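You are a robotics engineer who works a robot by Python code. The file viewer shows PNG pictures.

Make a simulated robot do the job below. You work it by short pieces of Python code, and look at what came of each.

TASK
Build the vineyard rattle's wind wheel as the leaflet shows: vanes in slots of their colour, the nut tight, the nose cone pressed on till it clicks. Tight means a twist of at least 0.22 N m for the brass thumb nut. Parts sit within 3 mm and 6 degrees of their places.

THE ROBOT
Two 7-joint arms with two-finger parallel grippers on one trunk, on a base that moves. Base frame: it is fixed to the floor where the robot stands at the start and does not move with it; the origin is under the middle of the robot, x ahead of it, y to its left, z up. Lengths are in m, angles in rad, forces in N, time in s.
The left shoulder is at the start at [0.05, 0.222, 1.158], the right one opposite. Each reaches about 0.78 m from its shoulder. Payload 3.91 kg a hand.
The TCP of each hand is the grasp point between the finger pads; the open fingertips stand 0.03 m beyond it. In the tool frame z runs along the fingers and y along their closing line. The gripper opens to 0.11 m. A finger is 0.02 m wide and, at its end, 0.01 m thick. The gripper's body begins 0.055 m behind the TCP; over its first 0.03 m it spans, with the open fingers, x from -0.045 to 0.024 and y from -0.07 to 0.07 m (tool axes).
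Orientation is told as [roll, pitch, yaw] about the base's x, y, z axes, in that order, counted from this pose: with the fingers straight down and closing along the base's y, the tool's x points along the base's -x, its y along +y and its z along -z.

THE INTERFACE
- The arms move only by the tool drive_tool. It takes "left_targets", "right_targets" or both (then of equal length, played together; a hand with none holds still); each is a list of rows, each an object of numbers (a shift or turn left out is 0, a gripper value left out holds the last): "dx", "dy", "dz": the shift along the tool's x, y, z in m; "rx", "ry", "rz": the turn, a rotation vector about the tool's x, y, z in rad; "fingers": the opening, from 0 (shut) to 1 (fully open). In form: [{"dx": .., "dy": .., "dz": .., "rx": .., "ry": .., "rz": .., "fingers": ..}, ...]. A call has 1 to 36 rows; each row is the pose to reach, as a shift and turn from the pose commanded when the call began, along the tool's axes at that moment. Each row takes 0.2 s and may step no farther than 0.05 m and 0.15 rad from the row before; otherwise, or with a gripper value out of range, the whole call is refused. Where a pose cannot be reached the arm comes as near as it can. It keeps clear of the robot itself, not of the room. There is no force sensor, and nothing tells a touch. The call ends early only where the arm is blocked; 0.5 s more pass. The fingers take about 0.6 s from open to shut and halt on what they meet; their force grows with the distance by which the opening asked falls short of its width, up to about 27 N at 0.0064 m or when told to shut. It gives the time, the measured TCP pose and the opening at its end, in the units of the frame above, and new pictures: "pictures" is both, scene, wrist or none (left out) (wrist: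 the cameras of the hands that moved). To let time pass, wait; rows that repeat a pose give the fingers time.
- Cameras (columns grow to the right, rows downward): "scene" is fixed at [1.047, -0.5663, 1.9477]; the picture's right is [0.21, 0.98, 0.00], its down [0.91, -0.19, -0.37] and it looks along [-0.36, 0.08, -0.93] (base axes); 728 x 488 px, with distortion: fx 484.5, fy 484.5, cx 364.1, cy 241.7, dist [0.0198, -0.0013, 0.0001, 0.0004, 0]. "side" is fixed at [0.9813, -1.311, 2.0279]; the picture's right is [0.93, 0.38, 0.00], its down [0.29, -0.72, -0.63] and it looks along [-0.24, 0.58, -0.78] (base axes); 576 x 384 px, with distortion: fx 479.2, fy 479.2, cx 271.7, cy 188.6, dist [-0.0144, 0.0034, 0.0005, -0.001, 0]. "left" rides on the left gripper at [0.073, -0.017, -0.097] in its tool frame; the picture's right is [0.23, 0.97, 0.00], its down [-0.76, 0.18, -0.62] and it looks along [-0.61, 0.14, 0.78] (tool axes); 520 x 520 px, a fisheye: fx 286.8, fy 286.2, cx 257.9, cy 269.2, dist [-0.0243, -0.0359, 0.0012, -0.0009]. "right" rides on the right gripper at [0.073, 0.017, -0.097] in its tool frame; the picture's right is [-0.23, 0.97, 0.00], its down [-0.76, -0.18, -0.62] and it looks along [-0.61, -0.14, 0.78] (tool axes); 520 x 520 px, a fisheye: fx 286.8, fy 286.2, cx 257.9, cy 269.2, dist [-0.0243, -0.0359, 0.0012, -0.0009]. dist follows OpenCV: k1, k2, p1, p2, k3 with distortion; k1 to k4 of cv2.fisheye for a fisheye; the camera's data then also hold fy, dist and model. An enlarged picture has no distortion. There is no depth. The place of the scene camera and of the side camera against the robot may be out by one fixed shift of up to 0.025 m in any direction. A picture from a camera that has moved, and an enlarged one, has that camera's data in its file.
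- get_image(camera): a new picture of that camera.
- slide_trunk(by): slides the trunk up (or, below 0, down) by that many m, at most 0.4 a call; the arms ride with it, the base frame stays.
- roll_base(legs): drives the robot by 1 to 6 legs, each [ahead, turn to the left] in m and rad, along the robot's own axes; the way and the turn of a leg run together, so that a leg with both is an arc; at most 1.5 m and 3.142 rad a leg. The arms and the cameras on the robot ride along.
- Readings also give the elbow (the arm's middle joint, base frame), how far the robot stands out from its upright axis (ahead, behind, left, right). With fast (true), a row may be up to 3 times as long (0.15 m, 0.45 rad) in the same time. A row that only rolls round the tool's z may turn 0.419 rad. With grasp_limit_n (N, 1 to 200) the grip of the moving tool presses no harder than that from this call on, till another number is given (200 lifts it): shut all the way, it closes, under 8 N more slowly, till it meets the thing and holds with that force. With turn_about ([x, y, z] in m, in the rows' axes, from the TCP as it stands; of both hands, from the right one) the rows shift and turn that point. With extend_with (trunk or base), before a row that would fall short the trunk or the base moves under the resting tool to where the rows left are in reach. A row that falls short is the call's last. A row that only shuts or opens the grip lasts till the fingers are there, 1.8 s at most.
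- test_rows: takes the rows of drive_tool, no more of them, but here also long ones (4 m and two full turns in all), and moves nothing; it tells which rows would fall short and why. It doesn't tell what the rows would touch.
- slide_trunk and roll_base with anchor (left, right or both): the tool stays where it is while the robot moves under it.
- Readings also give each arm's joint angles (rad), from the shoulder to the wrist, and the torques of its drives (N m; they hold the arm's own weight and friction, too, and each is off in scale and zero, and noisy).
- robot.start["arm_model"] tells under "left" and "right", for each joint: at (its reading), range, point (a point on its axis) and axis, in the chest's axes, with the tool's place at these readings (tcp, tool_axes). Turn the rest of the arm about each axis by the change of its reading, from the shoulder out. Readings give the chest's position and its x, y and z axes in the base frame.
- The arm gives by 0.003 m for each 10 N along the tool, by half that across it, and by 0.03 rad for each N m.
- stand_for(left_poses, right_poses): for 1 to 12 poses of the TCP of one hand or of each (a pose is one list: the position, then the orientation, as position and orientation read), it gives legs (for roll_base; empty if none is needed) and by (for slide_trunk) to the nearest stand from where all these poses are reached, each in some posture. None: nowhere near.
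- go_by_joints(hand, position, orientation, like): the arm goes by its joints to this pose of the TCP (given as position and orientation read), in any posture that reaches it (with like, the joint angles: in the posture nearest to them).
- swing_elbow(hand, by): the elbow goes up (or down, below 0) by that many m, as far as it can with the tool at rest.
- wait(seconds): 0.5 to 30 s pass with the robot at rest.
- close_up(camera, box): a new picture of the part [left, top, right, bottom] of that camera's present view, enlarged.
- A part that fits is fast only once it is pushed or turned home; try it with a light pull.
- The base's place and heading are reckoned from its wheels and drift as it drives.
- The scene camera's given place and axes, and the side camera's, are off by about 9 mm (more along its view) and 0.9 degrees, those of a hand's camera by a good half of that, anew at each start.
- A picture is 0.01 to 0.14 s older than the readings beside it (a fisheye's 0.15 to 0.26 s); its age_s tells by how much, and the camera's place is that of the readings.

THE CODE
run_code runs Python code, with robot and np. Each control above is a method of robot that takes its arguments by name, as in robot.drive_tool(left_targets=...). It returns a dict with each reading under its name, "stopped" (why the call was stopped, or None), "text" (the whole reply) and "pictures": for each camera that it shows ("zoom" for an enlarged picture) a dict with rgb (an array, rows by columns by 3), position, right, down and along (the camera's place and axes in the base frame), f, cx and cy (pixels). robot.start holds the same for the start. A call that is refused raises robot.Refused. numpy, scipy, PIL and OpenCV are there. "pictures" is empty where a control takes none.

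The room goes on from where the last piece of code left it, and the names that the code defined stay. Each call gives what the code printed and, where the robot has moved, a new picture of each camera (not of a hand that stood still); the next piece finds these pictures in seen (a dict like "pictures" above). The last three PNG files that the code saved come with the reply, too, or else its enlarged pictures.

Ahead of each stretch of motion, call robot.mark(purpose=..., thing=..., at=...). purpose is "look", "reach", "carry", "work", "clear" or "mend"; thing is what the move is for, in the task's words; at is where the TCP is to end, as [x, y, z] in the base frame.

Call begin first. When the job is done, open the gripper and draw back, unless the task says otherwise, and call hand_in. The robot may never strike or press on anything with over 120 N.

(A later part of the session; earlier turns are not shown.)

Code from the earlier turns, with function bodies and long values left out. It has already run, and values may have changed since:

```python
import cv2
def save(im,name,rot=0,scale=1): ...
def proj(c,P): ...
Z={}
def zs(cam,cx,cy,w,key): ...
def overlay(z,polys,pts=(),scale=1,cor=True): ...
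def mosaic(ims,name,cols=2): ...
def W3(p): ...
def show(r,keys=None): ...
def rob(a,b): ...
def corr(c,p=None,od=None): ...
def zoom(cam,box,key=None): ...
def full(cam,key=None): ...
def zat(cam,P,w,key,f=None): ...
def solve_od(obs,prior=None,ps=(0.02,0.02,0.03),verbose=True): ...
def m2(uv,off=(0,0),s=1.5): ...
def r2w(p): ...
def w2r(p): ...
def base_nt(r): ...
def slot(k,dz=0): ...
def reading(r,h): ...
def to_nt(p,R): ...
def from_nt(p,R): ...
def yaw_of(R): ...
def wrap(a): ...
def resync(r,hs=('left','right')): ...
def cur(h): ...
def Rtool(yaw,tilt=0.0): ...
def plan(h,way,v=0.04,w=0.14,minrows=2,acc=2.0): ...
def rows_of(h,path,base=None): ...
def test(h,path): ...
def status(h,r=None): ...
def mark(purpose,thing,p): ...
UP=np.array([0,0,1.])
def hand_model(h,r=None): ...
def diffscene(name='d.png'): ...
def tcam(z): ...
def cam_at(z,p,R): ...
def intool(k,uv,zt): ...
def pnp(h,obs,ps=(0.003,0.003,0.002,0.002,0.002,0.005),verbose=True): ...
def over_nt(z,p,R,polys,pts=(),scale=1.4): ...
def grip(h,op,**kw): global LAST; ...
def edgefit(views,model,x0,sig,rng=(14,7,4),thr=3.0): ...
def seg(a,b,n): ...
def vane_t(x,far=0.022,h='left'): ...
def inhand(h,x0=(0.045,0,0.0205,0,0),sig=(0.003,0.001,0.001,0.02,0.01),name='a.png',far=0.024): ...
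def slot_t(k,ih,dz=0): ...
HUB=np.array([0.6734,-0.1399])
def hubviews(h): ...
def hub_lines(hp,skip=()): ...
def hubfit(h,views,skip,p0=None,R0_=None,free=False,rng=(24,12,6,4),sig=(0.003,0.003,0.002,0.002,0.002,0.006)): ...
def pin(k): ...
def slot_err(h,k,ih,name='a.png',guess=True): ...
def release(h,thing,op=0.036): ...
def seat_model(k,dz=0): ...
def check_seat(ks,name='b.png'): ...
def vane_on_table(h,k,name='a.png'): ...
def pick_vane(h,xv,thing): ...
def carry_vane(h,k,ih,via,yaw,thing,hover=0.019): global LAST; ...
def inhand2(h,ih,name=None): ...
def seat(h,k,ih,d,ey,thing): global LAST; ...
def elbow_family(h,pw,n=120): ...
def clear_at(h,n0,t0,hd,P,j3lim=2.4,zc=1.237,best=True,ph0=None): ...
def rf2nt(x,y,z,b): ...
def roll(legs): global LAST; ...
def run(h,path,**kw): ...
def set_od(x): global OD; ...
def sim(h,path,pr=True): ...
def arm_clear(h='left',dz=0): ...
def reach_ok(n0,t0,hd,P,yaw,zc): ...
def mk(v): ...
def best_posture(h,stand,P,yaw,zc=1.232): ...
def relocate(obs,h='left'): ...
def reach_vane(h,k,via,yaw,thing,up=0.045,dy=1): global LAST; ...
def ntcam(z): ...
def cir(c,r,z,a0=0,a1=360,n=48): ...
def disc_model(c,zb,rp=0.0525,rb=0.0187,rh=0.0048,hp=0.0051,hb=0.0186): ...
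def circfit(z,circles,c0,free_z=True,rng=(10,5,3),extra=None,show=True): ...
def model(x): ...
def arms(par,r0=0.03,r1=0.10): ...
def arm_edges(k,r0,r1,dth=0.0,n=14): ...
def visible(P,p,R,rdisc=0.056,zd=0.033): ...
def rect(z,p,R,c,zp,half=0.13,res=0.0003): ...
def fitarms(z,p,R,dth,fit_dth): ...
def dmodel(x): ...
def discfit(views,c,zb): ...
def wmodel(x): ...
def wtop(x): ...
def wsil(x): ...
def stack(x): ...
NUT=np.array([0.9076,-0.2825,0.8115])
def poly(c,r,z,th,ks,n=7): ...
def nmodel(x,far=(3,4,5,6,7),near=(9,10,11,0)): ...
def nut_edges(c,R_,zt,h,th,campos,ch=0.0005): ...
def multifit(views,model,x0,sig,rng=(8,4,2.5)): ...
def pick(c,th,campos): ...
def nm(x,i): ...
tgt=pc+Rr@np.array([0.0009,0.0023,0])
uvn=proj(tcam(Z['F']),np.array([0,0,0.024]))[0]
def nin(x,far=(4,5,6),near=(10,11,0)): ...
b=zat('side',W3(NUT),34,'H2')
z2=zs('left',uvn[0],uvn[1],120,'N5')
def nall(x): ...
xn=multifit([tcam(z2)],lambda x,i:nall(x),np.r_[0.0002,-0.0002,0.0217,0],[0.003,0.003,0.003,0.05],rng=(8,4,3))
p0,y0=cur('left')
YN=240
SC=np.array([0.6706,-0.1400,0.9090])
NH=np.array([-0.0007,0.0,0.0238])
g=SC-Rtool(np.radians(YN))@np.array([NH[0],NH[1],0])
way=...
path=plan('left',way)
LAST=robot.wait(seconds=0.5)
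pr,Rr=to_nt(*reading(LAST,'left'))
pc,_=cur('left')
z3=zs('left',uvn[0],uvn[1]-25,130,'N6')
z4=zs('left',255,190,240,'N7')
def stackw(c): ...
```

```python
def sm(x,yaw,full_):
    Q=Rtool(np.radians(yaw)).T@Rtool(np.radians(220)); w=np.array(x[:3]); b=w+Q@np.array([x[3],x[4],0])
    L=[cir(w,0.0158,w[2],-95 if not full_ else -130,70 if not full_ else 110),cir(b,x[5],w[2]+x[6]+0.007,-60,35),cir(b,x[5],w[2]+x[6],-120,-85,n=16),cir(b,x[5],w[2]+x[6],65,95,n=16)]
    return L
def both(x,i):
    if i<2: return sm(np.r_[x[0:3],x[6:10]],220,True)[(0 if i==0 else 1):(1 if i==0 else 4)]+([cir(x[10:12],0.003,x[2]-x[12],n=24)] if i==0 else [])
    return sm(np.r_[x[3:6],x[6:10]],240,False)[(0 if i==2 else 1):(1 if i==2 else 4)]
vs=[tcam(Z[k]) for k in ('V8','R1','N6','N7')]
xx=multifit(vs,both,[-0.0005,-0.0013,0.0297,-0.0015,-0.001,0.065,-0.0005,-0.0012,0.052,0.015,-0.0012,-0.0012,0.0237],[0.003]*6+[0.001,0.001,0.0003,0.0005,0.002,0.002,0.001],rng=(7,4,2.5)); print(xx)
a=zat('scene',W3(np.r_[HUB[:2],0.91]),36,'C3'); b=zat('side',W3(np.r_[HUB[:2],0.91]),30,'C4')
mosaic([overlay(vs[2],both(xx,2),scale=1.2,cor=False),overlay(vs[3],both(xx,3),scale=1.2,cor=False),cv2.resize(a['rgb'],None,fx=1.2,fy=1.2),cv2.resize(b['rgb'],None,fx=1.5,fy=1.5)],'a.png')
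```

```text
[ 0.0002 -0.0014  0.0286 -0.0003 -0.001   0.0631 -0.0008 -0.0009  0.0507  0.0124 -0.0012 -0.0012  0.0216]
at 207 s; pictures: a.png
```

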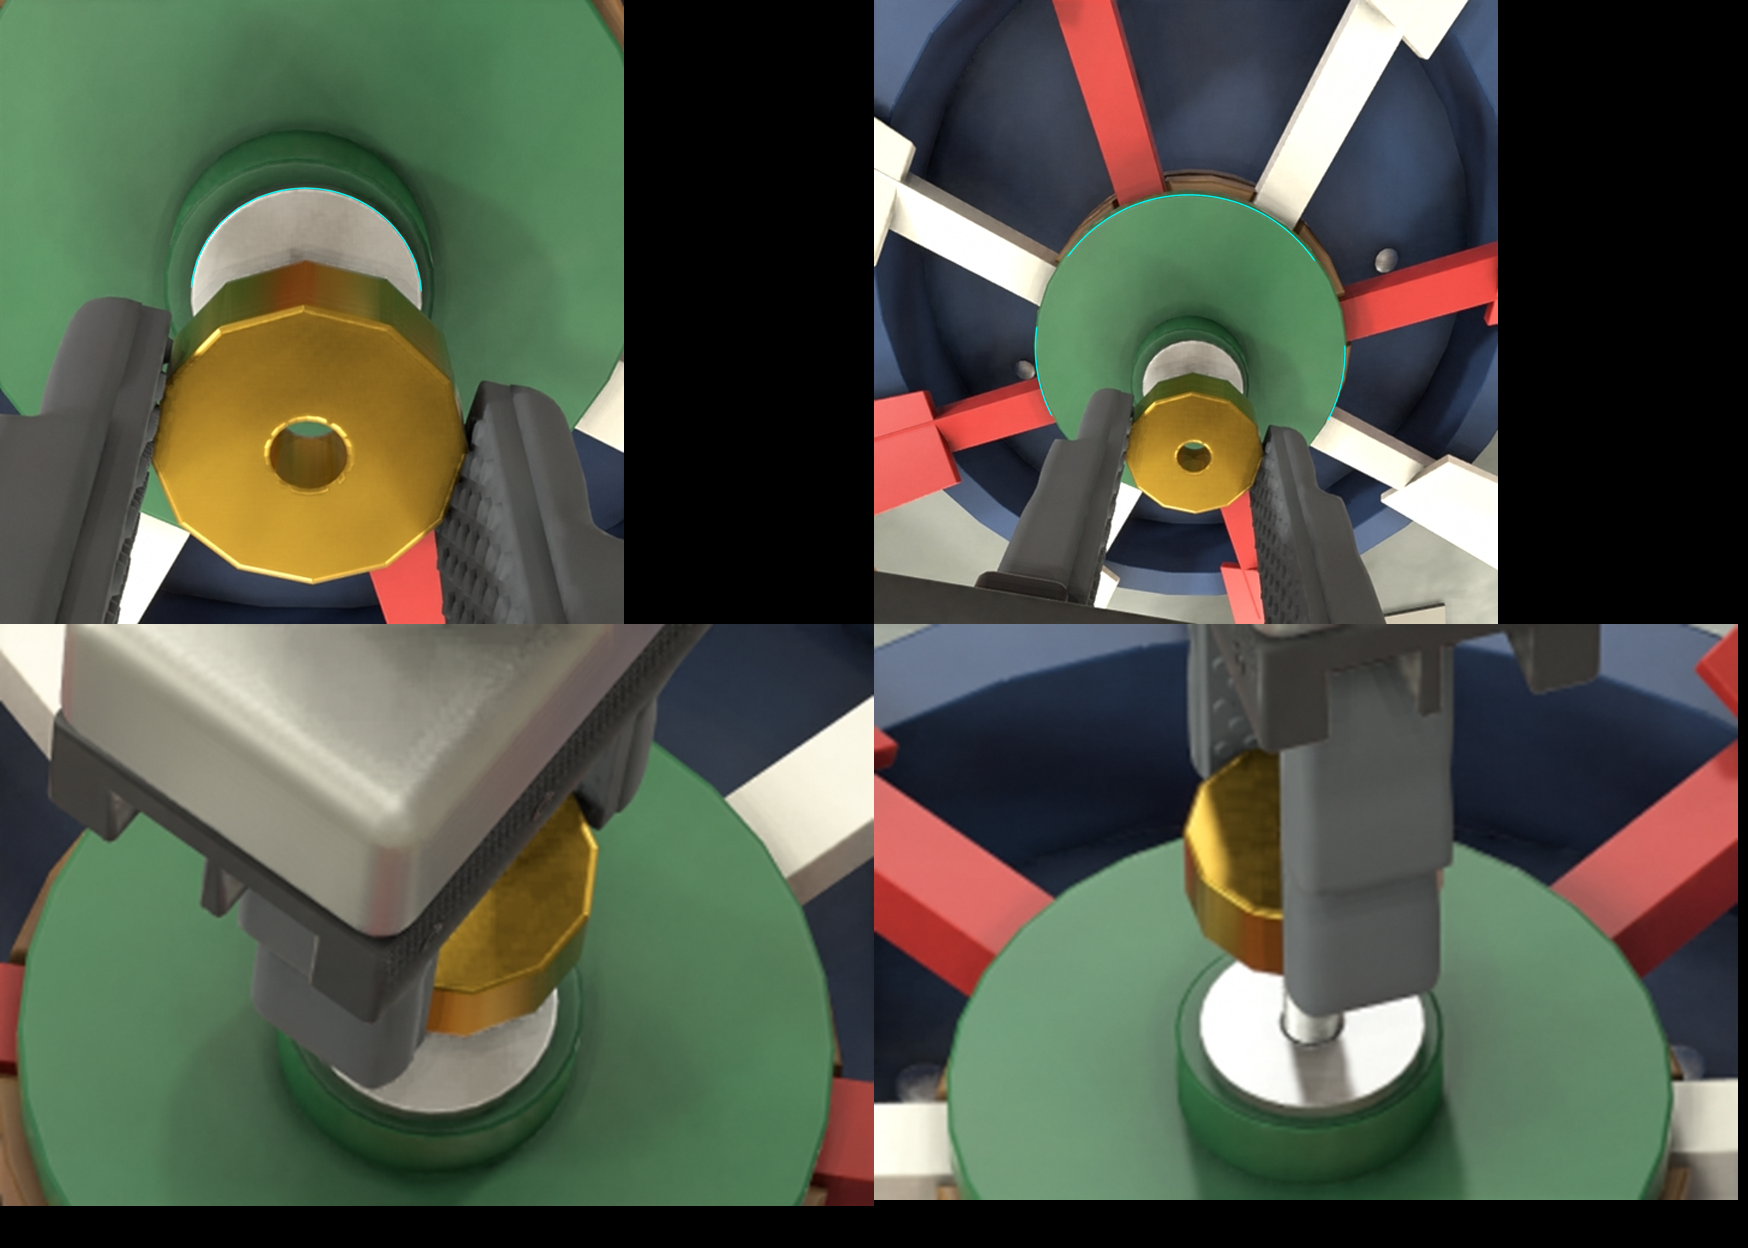

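```python
XX=xx.copy()
def stud_now(yaw,guess):
    z3=zs('left',uvn[0],uvn[1]-25,130,'N6'); z4=zs('left',255,190,240,'N7'); vs=[tcam(z3),tcam(z4)]
    md=lambda x,i: sm(np.r_[x,XX[6:10]],yaw,False)[(0 if i==0 else 1):(1 if i==0 else 4)]
    x=multifit(vs,md,guess,[0.003]*3,rng=(12,6,3)); return x,overlay(vs[0],md(x,0),scale=1.4,cor=False)
pc,_=cur('left'); Rn=Rtool(np.radians(YN))
path=plan('left',[(pc+Rn@np.array([0,-0.0005,0.0045]),YN,None)],v=0.005,minrows=2,acc=1.0)
run('left',path); LAST=robot.wait(seconds=0.5)
x,im=stud_now(YN,[-0.0003,-0.0003,0.0586]); print('washer in tool',x)
b=zat('side',W3(np.r_[HUB[:2],0.91]),24,'C4')
mosaic([im,cv2.resize(b['rgb'],None,fx=1.5,fy=1.5)],'a.png')
```

```text
NOTE ["left joints allow a turn about the tool's z of: [5.585, -0.349]"]
left t 208.1 at [ 0.6722 -0.138   0.9476] yaw 240.03 err mm [1.7 1.1 0.6] mrad [ 2. -1.  0.] open 0.0345 
  q [1.07, 1.789, -1.511, 2.339, -1.806, 1.192, 2.618] elbow [0.6514 0.1279 1.2477] chest z 1.2254 tq [2.53, 4.38, 4.59, 0.4, -0.06, 0.03, 0.11]
washer in tool [-0.0009 -0.0001  0.0585]
at 209 s; pictures: scene, left, side, a.png
```

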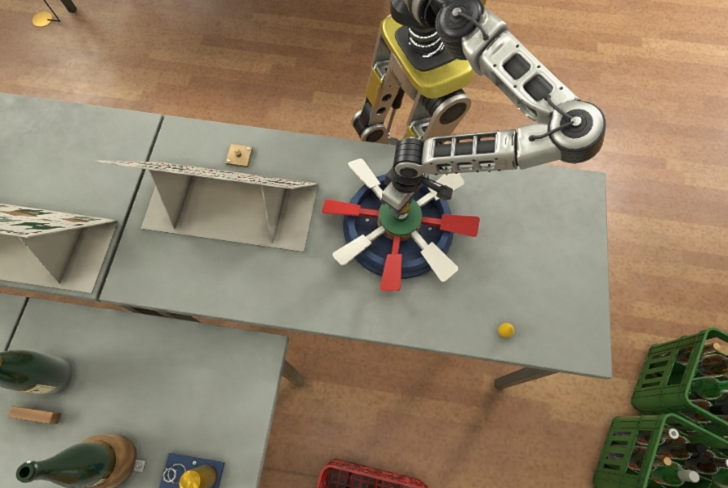

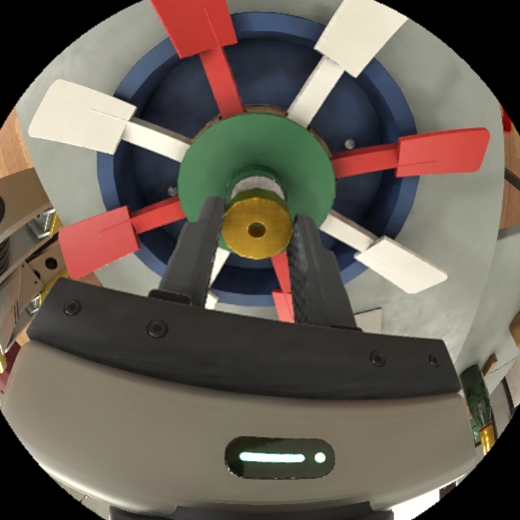

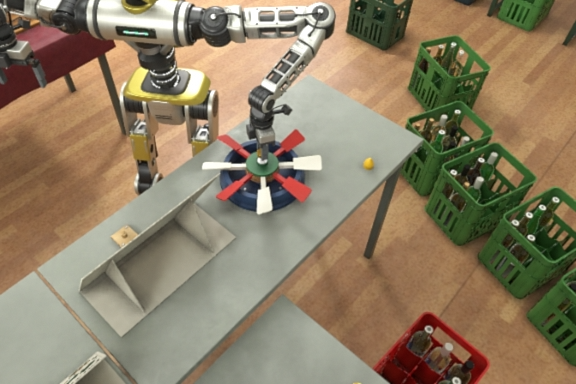

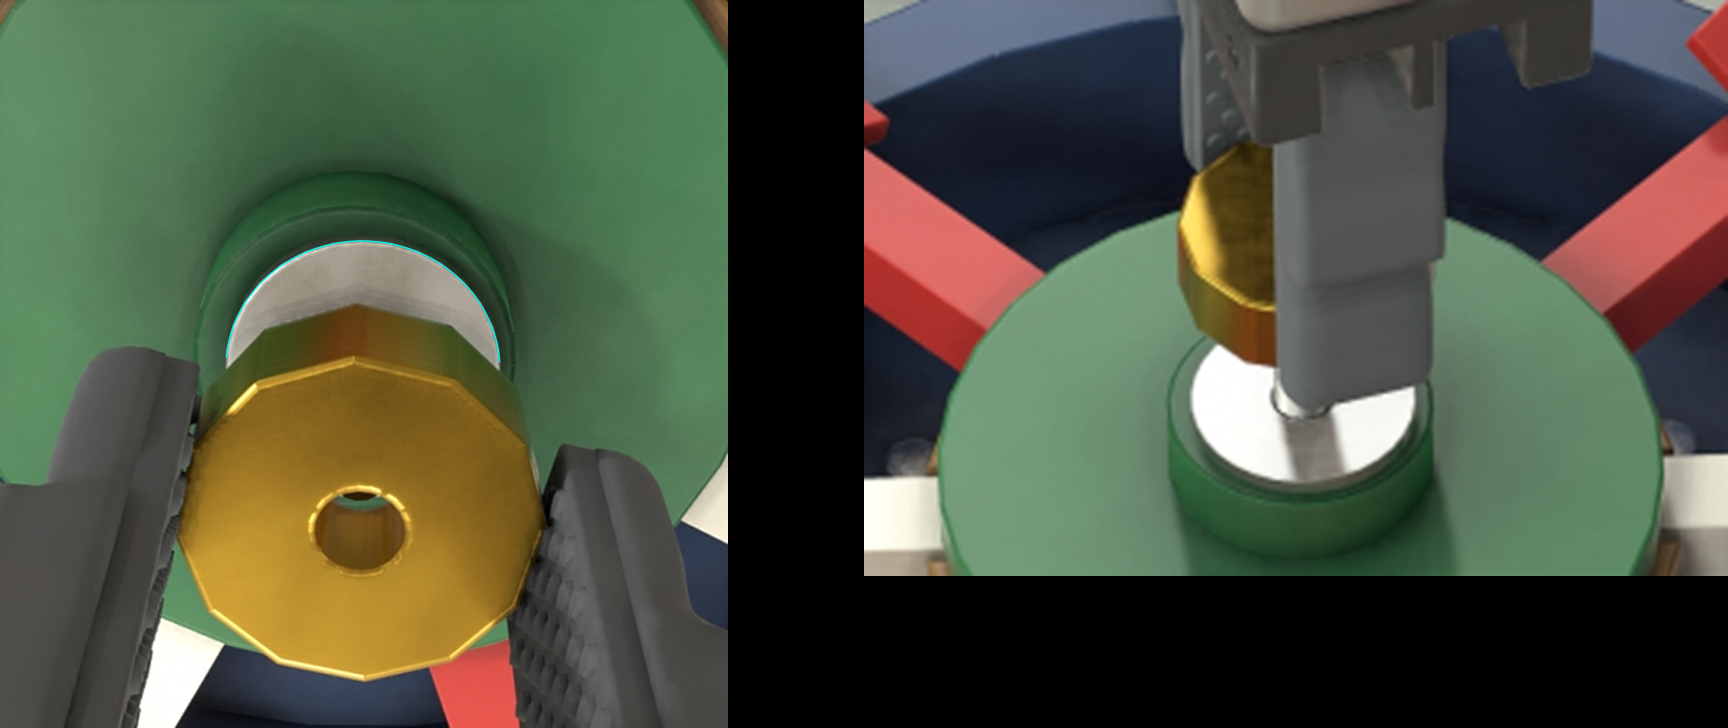

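```python
pc,_=cur('left')
path=plan('left',[(pc+Rn@np.array([-0.0003,0,0.0045]),YN,None)],v=0.004,minrows=2,acc=1.0)
run('left',path); LAST=robot.wait(seconds=0.5); status('left')
x,im=stud_now(YN,[-0.0007,0,0.055]); print('washer in tool',x)
z2=zs('left',uvn[0],uvn[1],120,'N8')
xn2=multifit([tcam(z2)],lambda x,i:nall(x),xn,[0.003,0.003,0.003,0.05],rng=(6,4,3)); print(xn2,xn)
mosaic([im,overlay(tcam(z2),nall(xn),scale=1.4,cor=False)],'a.png')
```

```text
NOTE ["left joints allow a turn about the tool's z of: [5.585, -0.349]"]
left t 209.5 at [ 0.6704 -0.1396  0.9437] yaw 239.91 err mm [ 0.1 -0.2  1.2] mrad [ 2. -4. -2.] open 0.0345 
  q [1.063, 1.778, -1.518, 2.339, -1.822, 1.183, 2.632] elbow [0.6552 0.1248 1.244 ] chest z 1.2254 tq [2.3, 4.15, 4.35, 0.51, 0.12, -0.07, 0.07]
left t 210.0 at [ 0.6705 -0.1394  0.9434] yaw 240.03 err mm [ 0.1 -0.   0.9] mrad [ 2. -1.  0.] open 0.0345 
  q [1.061, 1.778, -1.518, 2.339, -1.82, 1.183, 2.63] elbow [0.6552 0.1248 1.244 ] chest z 1.2254 tq [2.69, 4.2, 4.55, 0.76, 0.03, 0.04, 0.07]
washer in tool [0.0007 0.0007 0.0549]
[-0.0003 -0.0002  0.0223 -0.0037] [-0.001  -0.      0.0243  0.0097]
at 210 s; pictures: scene, left, side, a.png
```

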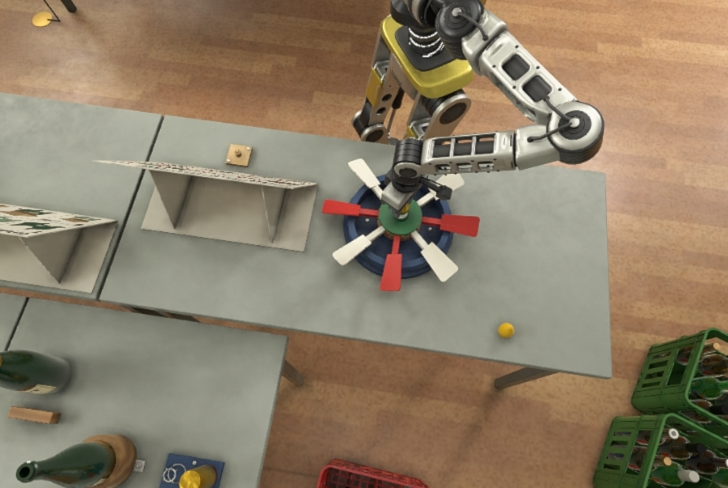

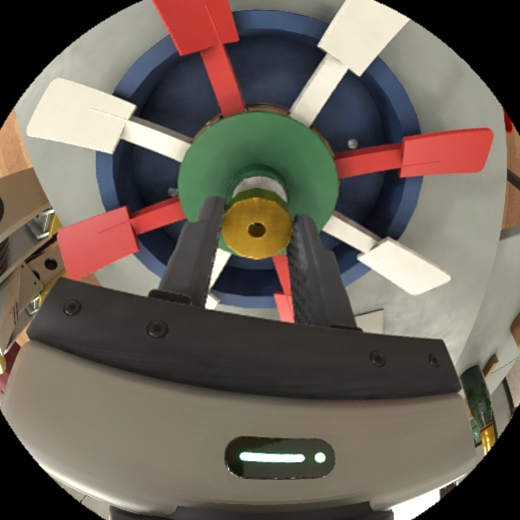

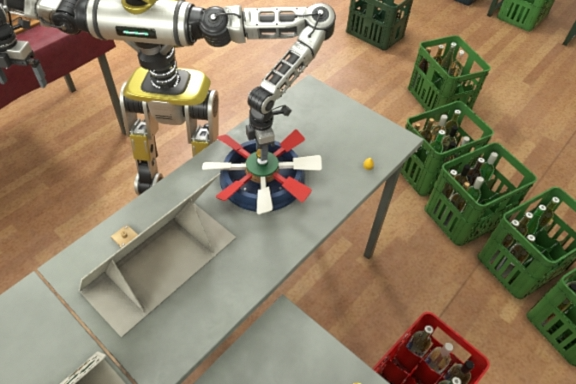

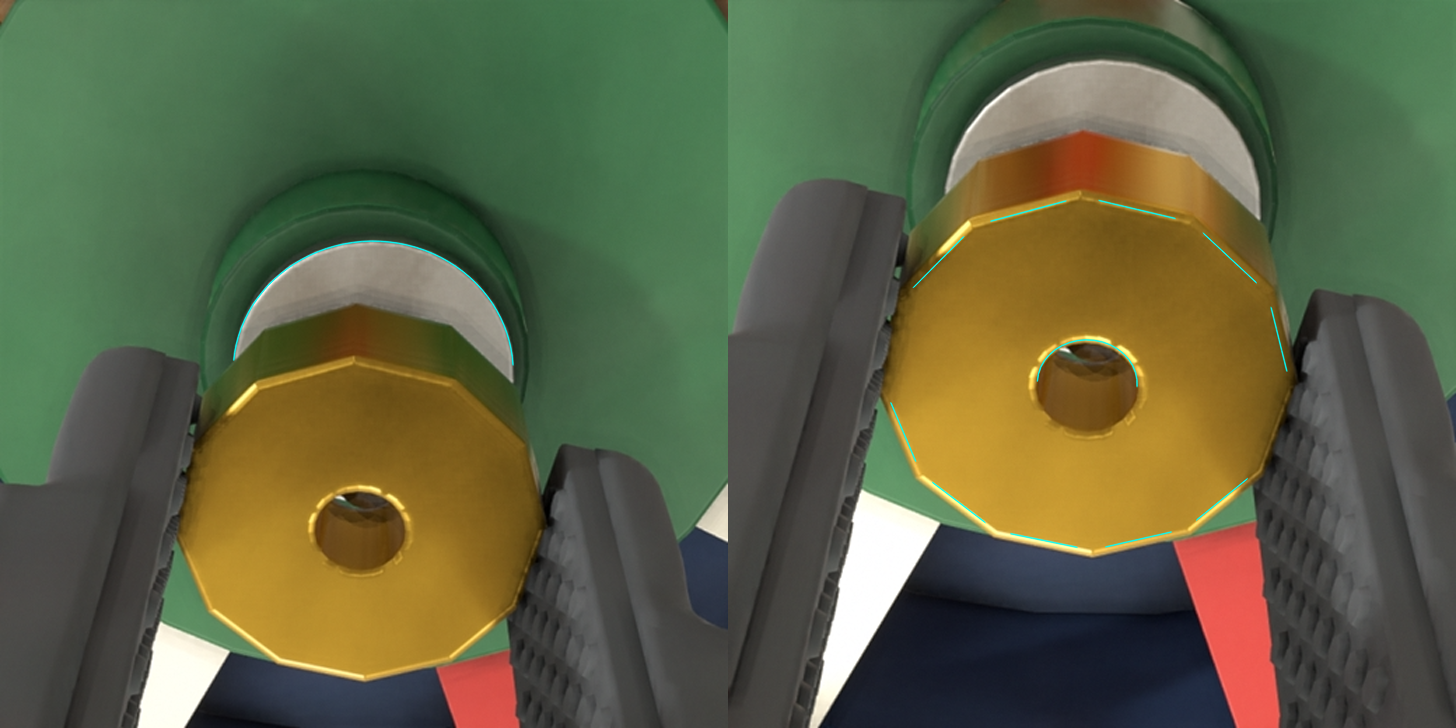

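```python
def tqs(h='left',n=6):
    T=[robot.get_image(camera='side') for i in range(n)]
    return np.mean([t[h+'_joint torques'] for t in T],axis=0) if h+'_joint torques' in T[0] else None
r=robot.get_image(camera='side'); print([k for k in r.keys()])
pc,_=cur('left')
path=plan('left',[(pc+Rn@np.array([0.0008,0.0005,0.003]),YN,None)],v=0.003,minrows=2,acc=1.0)
run('left',path); LAST=robot.wait(seconds=0.5); status('left')
x,im=stud_now(YN,[0,0,0.053]); print('washer in tool',x)
z2=zs('left',uvn[0],uvn[1]+5,50,'N9')
b=zat('side',W3(np.r_[HUB[:2],0.91]),24,'C4')
mosaic([im,cv2.resize(z2['rgb'],None,fx=1.4,fy=1.4),cv2.resize(b['rgb'],None,fx=1.25,fy=1.25)],'a.png')
```

```text
['stopped', 'text', 'taken', 'pictures']
NOTE ["left joints allow a turn about the tool's z of: [5.585, -0.349]"]
left t 211.0 at [ 0.6703 -0.1391  0.9411] yaw 240.03 err mm [-0.9 -0.1  1.6] mrad [ 1. -3.  0.] open 0.0345 
  q [1.058, 1.78, -1.525, 2.337, -1.827, 1.173, 2.63] elbow [0.6552 0.1248 1.244 ] chest z 1.2254 tq [2.07, 4.31, 4.66, 0.38, 0.11, 0.27, 0.13]
left t 211.5 at [ 0.6705 -0.1391  0.941 ] yaw 240.03 err mm [-0.7 -0.2  1.5] mrad [ 2. -1.  0.] open 0.0345 
  q [1.056, 1.778, -1.524, 2.335, -1.827, 1.175, 2.632] elbow [0.6552 0.1248 1.244 ] chest z 1.2254 tq [2.43, 4.13, 4.38, 0.93, 0.07, 0.15, 0.08]
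washer in tool [-0.      0.0009  0.0526]
at 212 s; pictures: scene, side, a.png
```

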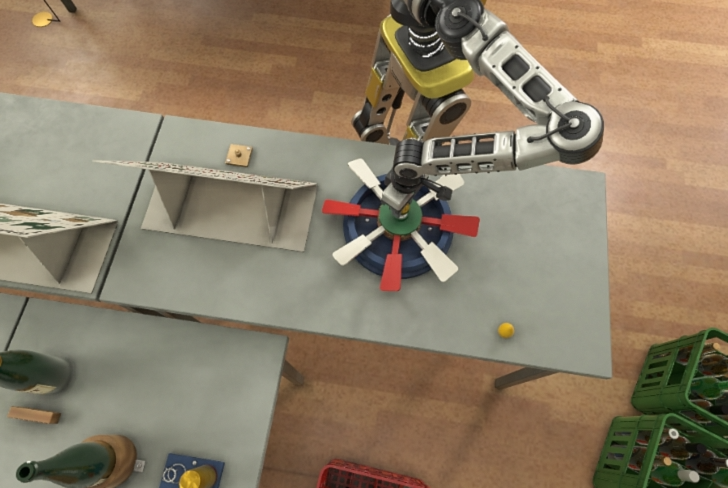

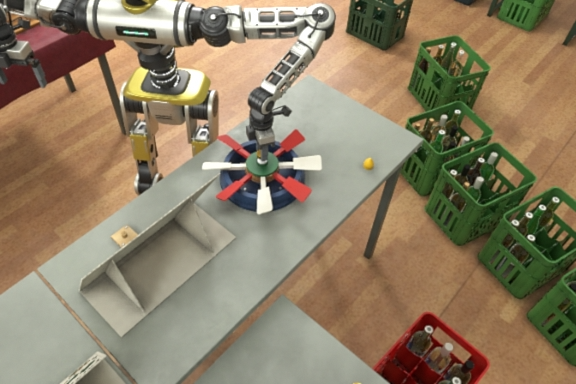

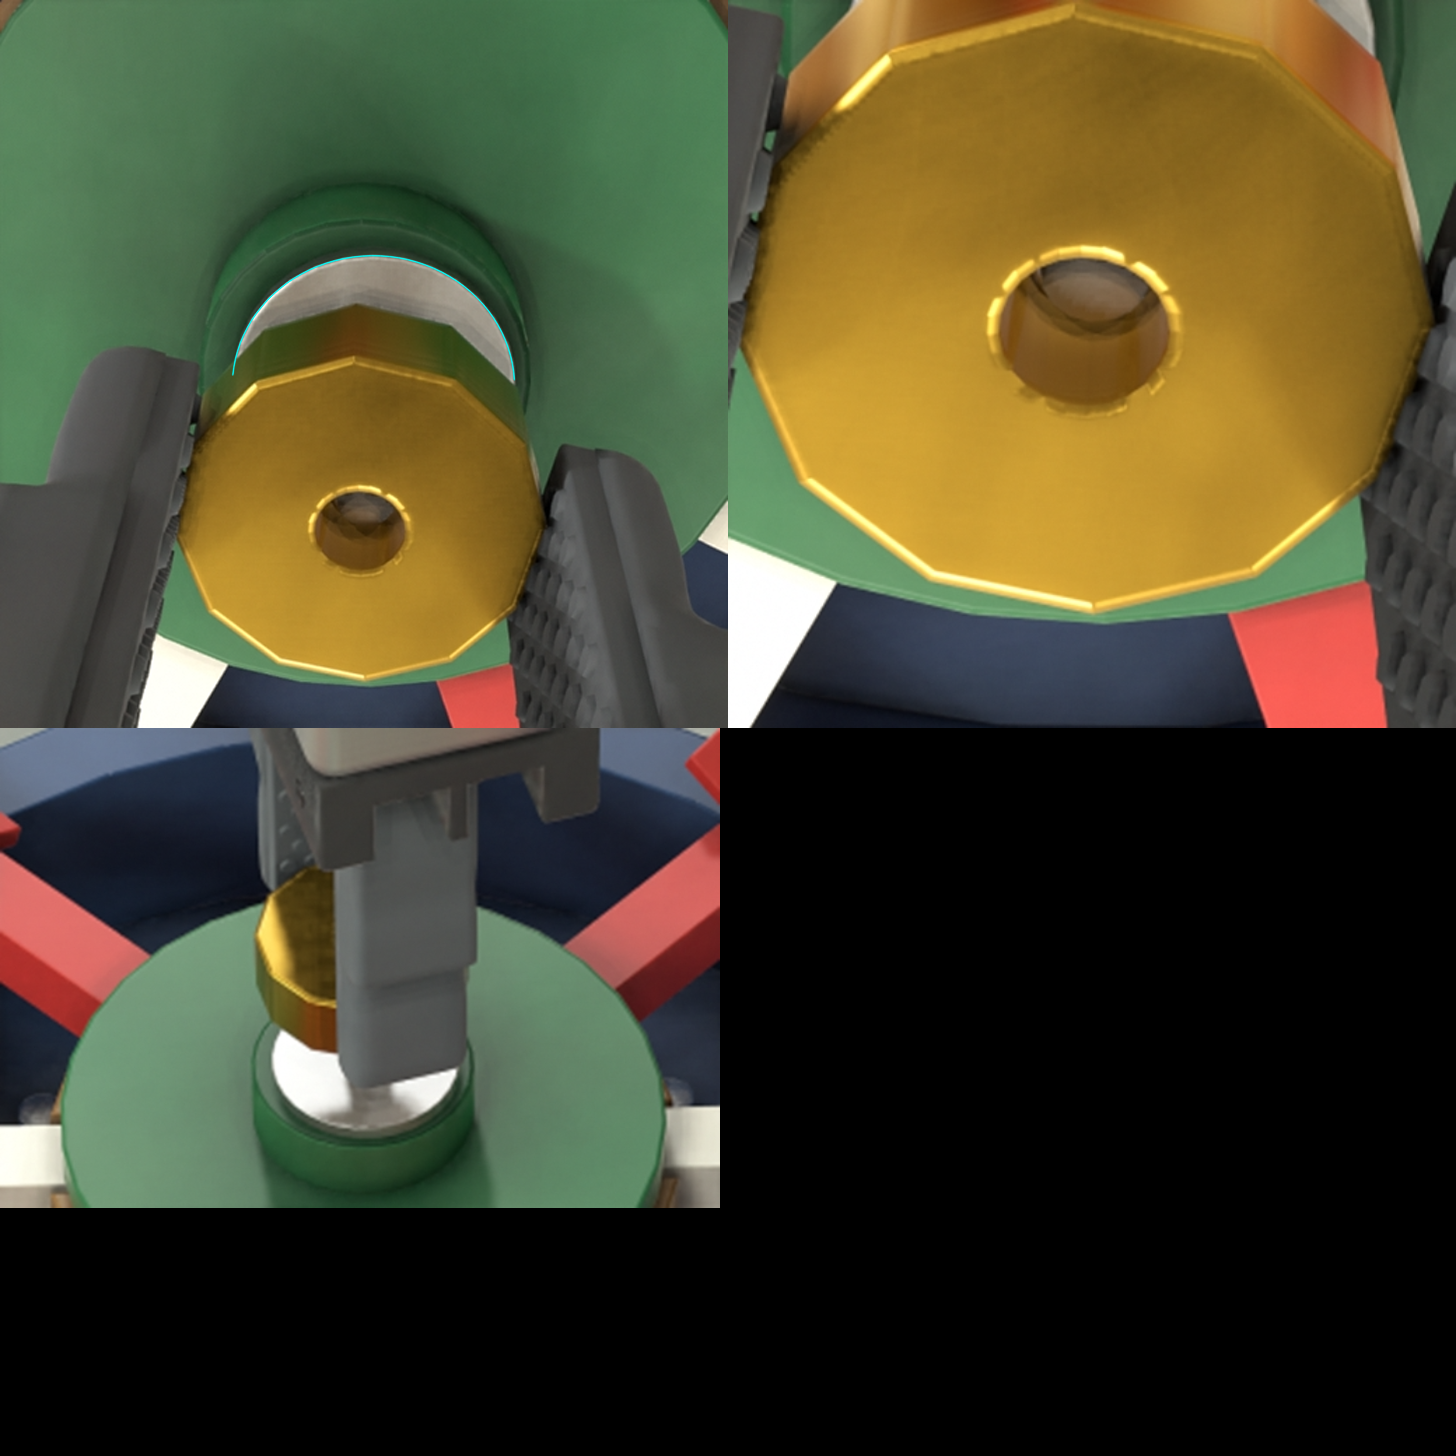

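```python
mark('work','brass thumb nut',[SC[0],SC[1],0.921])
pc,_=cur('left'); xprev=x.copy()
path=plan('left',[(pc+Rn@np.array([0.0001,0.0005,0.004]),YN,None)],v=0.004,minrows=2,acc=1.0)
run('left',path); LAST=robot.wait(seconds=0.5); status('left')
def stud_now(yaw,guess,wa=(-60,35)):
    z3=zs('left',uvn[0],uvn[1]-25,130,'N6'); z4=zs('left',255,190,240,'N7'); vs=[tcam(z3),tcam(z4)]
    def md(x,i):
        L=sm(np.r_[x,XX[6:10]],yaw,False)
        return [cir(x,0.0158,x[2],wa[0],wa[1],n=20)] if i==0 else L[1:4]
    x=multifit(vs,md,guess,[0.003]*3,rng=(10,5,3)); return x,overlay(vs[1],md(x,1)+md(x,0),scale=1.4,cor=False)
x,im=stud_now(YN,xprev-[0,0,0.003]); print('washer in tool',x,'went',(xprev[2]-x[2])*1000)
z2=zs('left',uvn[0],uvn[1]+5,70,'N9')
mosaic([im,cv2.resize(z2['rgb'],None,fx=1.4,fy=1.4)],'a.png')
```

```text
NOTE ["left joints allow a turn about the tool's z of: [5.585, -0.349]"]
left t 212.4 at [ 0.6715 -0.1396  0.9356] yaw 240.03 err mm [-0.2 -0.5  0.1] mrad [ 2. -1.  0.] open 0.0345 
  q [1.049, 1.766, -1.532, 2.327, -1.84, 1.164, 2.639] elbow [0.6558 0.1203 1.2445] chest z 1.2254 tq [2.62, 4.26, 4.92, 0.66, -0.04, 0.11, 0.13]
left t 212.9 at [ 0.6715 -0.1396  0.9356] yaw 240.03 err mm [-0.2 -0.5  0.1] mrad [ 2. -1.  0.] open 0.0345 
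  q [1.049, 1.766, -1.532, 2.327, -1.84, 1.164, 2.639] elbow [0.6558 0.1203 1.2445] chest z 1.2254 tq [2.89, 4.59, 4.63, 0.67, 0.03, 0.03, 0.06]
washer in tool [0.0007 0.0003 0.0482] went 4.453899588027569
at 213 s; pictures: scene, left, side, a.png
```

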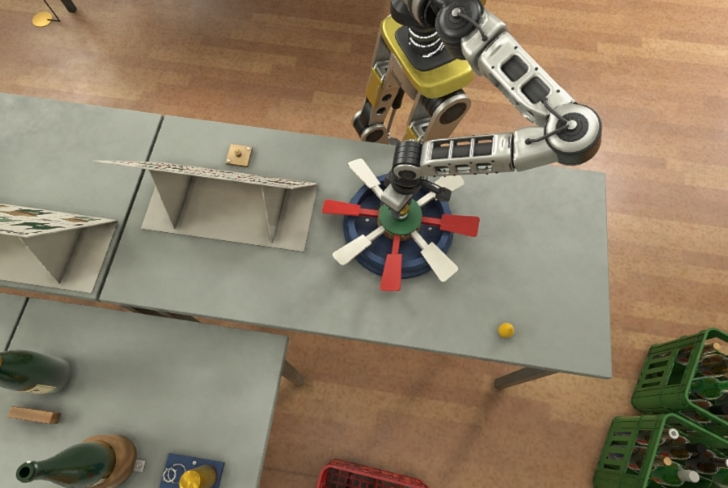

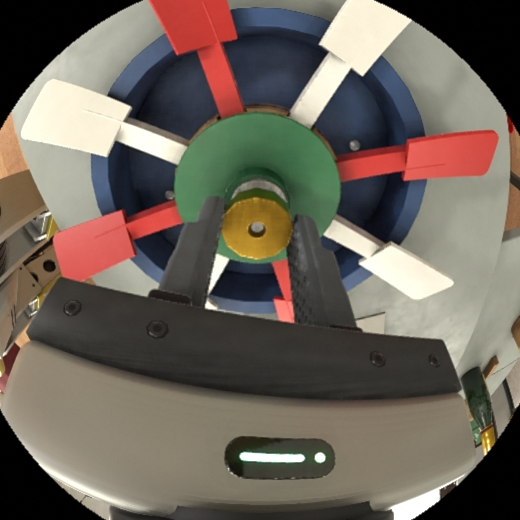

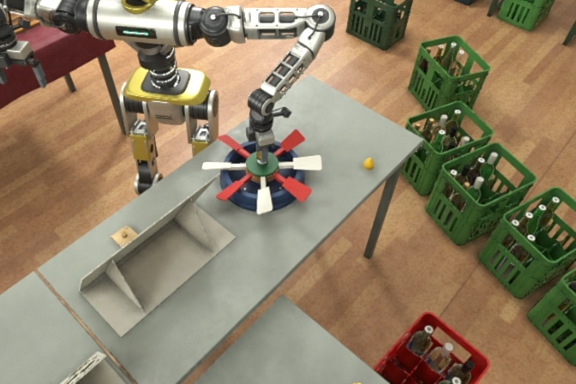

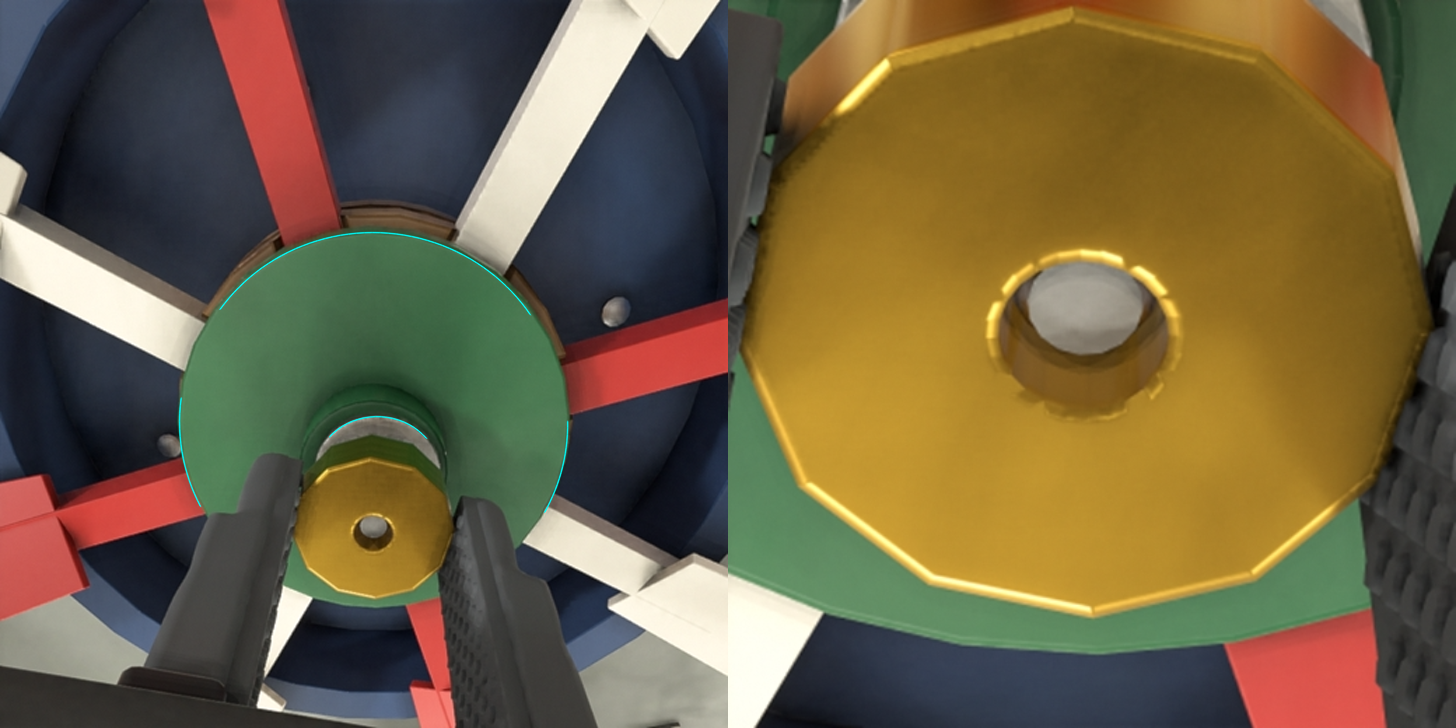

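```python
pc,_=cur('left'); xprev=x.copy()
path=plan('left',[(pc+Rn@np.array([0.0004,0.0001,0.005]),YN,None)],v=0.004,minrows=2,acc=1.0)
run('left',path); LAST=robot.wait(seconds=0.5); status('left')
x,im=stud_now(YN,xprev-[0,0,0.004],wa=(-45,20)); print('washer in tool',x,'went',(xprev[2]-x[2])*1000)
z2=zs('left',uvn[0],uvn[1]+5,70,'N9')
mosaic([im,cv2.resize(z2['rgb'],None,fx=1.4,fy=1.4)],'a.png')
```

```text
NOTE ["left joints allow a turn about the tool's z of: [5.585, -0.349]"]
left t 213.8 at [ 0.6712 -0.1394  0.93  ] yaw 240.03 err mm [-0.8 -0.6 -0.5] mrad [ 1. -3.  0.] open 0.0345 
  q [1.038, 1.763, -1.543, 2.321, -1.854, 1.147, 2.641] elbow [0.6593 0.1207 1.2462] chest z 1.2254 tq [2.1, 5.18, 4.17, 0.7, 0.03, 0.21, 0.03]
left t 214.3 at [ 0.6712 -0.1393  0.93  ] yaw 240.03 err mm [-0.8 -0.5 -0.5] mrad [ 1. -3.  0.] open 0.0345 
  q [1.038, 1.763, -1.543, 2.321, -1.854, 1.147, 2.641] elbow [0.6593 0.1207 1.2462] chest z 1.2254 tq [2.78, 5.23, 4.0, 0.67, 0.06, 0.31, 0.06]
washer in tool [-0.0004  0.0008  0.0436] went 4.595669510951687
at 214 s; pictures: scene, left, side, a.png
```

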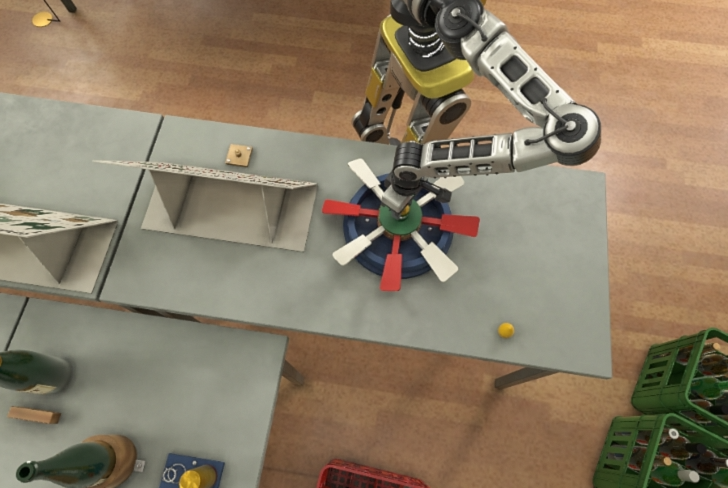

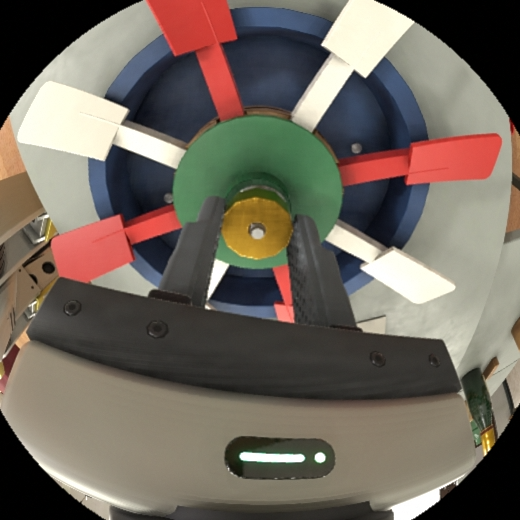

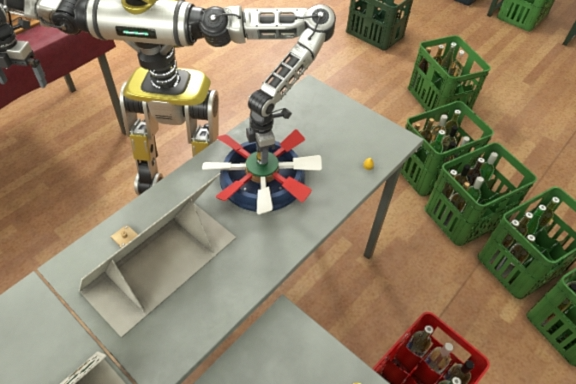

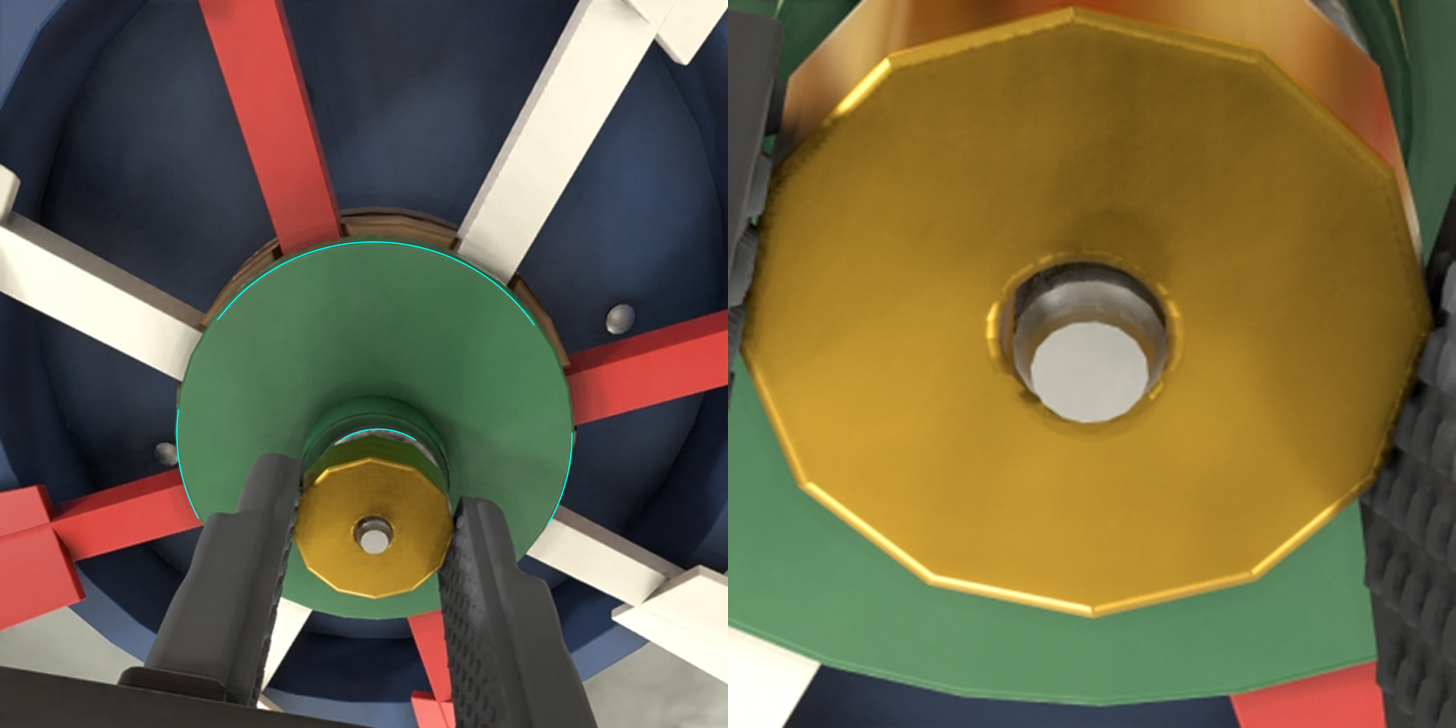

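```python
def stud_now(yaw,guess,key='N7'):
    z4=zs('left',255,190,240,key); vs=[tcam(z4)]
    md=lambda x,i: sm(np.r_[x,XX[6:10]],yaw,False)[1:4]
    x=multifit(vs,md,guess,[0.003]*3,rng=(8,4,2.5)); return x,overlay(vs[0],md(x,0),scale=1.4,cor=False)
xprev,_=stud_now(YN,x); print(xprev)
pc,_=cur('left')
path=plan('left',[(pc+Rn@np.array([0,0.0005,0.005]),YN,None)],v=0.004,minrows=2,acc=1.0)
run('left',path); LAST=robot.wait(seconds=0.5); status('left')
x,im=stud_now(YN,xprev-[0,0,0.004]); print('washer in tool',x,'went',(xprev[2]-x[2])*1000)
z2=zs('left',uvn[0],uvn[1]+5,70,'N9'); b=zat('side',W3(np.r_[HUB[:2],0.90]),24,'C4')
mosaic([cv2.resize(z2['rgb'],None,fx=1.4,fy=1.4),cv2.resize(b['rgb'],None,fx=1.5,fy=1.5)],'a.png')
```

```text
[-0.0004  0.0008  0.0434]
NOTE ["left joints allow a turn about the tool's z of: [5.585, -0.349]"]
left t 215.2 at [ 0.6722 -0.1395  0.9268] yaw 239.97 err mm [-0.2 -0.4  1.3] mrad [ 4.  5. -1.] open 0.0345 
  q [1.033, 1.754, -1.548, 2.309, -1.854, 1.138, 2.635] elbow [0.6587 0.1213 1.2419] chest z 1.2255 tq [1.51, 5.64, 3.56, -0.09, -0.14, 0.4, 0.01]
left t 215.7 at [ 0.6722 -0.1395  0.9268] yaw 240.09 err mm [-0.2 -0.4  1.3] mrad [2. 6. 1.] open 0.0345 
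  q [1.033, 1.754, -1.548, 2.309, -1.852, 1.136, 2.635] elbow [0.6587 0.1213 1.2419] chest z 1.2254 tq [1.81, 5.52, 3.54, 0.0, -0.18, 0.49, 0.08]
washer in tool [0.0001 0.0007 0.0393] went 4.082740927111132
at 216 s; pictures: scene, left, side, a.png
```

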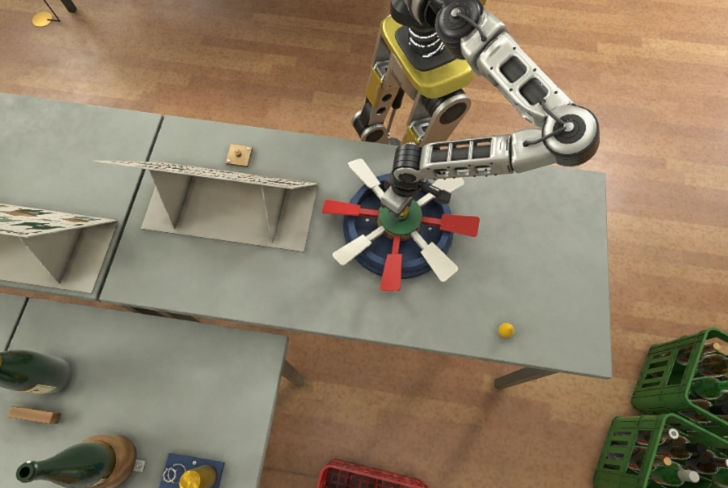

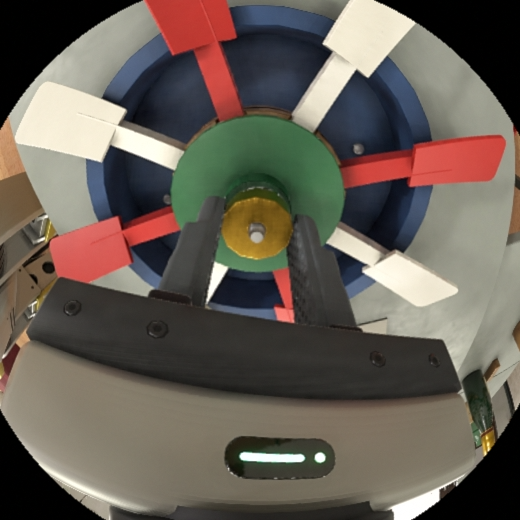

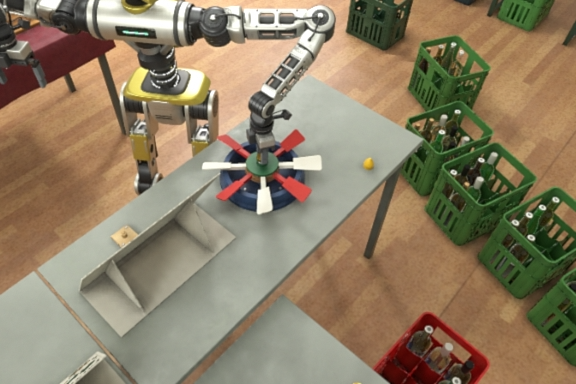

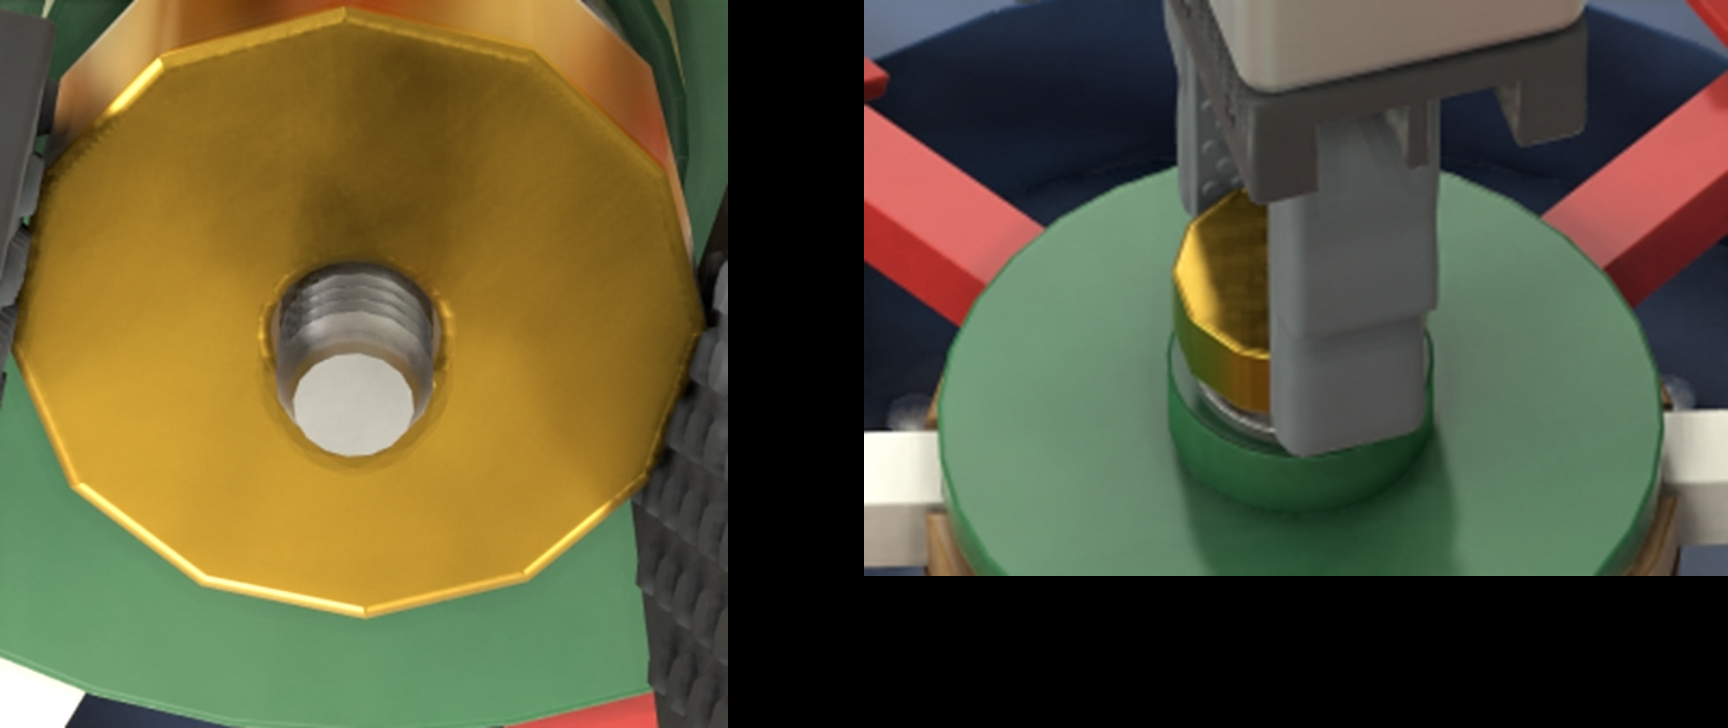

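```python
def protr(key,n0,tip0):
    """nut top and stud tip in the tool frame; the tip is taken to lie on the nut's axis"""
    z=zs('left',uvn[0],uvn[1]+5,100,key); v=tcam(z)
    md=lambda x,i: poly(x[:2],0.0175,x[2],x[3],[0,1,3,4,5,6,7,9,10,11])+[cir(x[:2]+x[5:7],0.003,x[2]-x[4],n=24)]
    x=multifit([v],md,np.r_[n0,tip0,0,0],[0.002,0.002,0.0003,0.05,0.002,1e-6,0.0003],rng=(10,5,3)); return x,overlay(v,md(x,0),scale=1.4,cor=False)
xp,im0=protr('P0',[-0.0008,-0.0001,0.0232,0],0.0066); print(xp)
def stroke(c,off,z1,yaw1,op,w=0.40,acc=1.5):
    p0,y0=cur('left'); R0_=Rtool(np.radians(y0)); c0=p0+R0_@np.r_[off,0]; d=np.radians(yaw1-y0); L=abs(d)/w; n=int(np.ceil(L+acc))
    tt=np.linspace(0,n,n*50+1); vel=np.minimum(1,np.minimum(tt,n-tt)/acc)+1e-9; u=np.cumsum(vel); u=((u-u[0])/(u[-1]-u[0]))[50::50]
    out=[]
    for s in u:
        y=np.radians(y0)+d*s; R=Rtool(y); k=min(1,s*3); cc=c0+(np.r_[c[:2],0]-c0)*k; p=cc-R@np.r_[off,0]; p[2]=p0[2]+(z1-p0[2])*s
        out.append((p,R,op/0.11,y))
    return out
SC=np.array([0.6717,-0.1394,0.909]); pc,_=cur('left'); print(pc)
path=stroke(SC,[-0.0005,0],pc[2]-0.0008,-72,0.0); test('left',path)
save(im0,'a.png')
```

```text
[-0.0008 -0.0002  0.0231  0.0024  0.006  -0.      0.0002]
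[ 0.6724 -0.1391  0.9255]
16 rows; left hand would fall short: row 10, 11, 12, 13, 14, 15, 16 (row 10: joint 3, 7 at its end (1 is at the shoulder); short by 0.001 m and 2.304 rad; another posture of the arm reaches the last pose; with extend_with the robot looks for a place from which the rows are in reach)
at 216 s; pictures: scene, side, a.png
```

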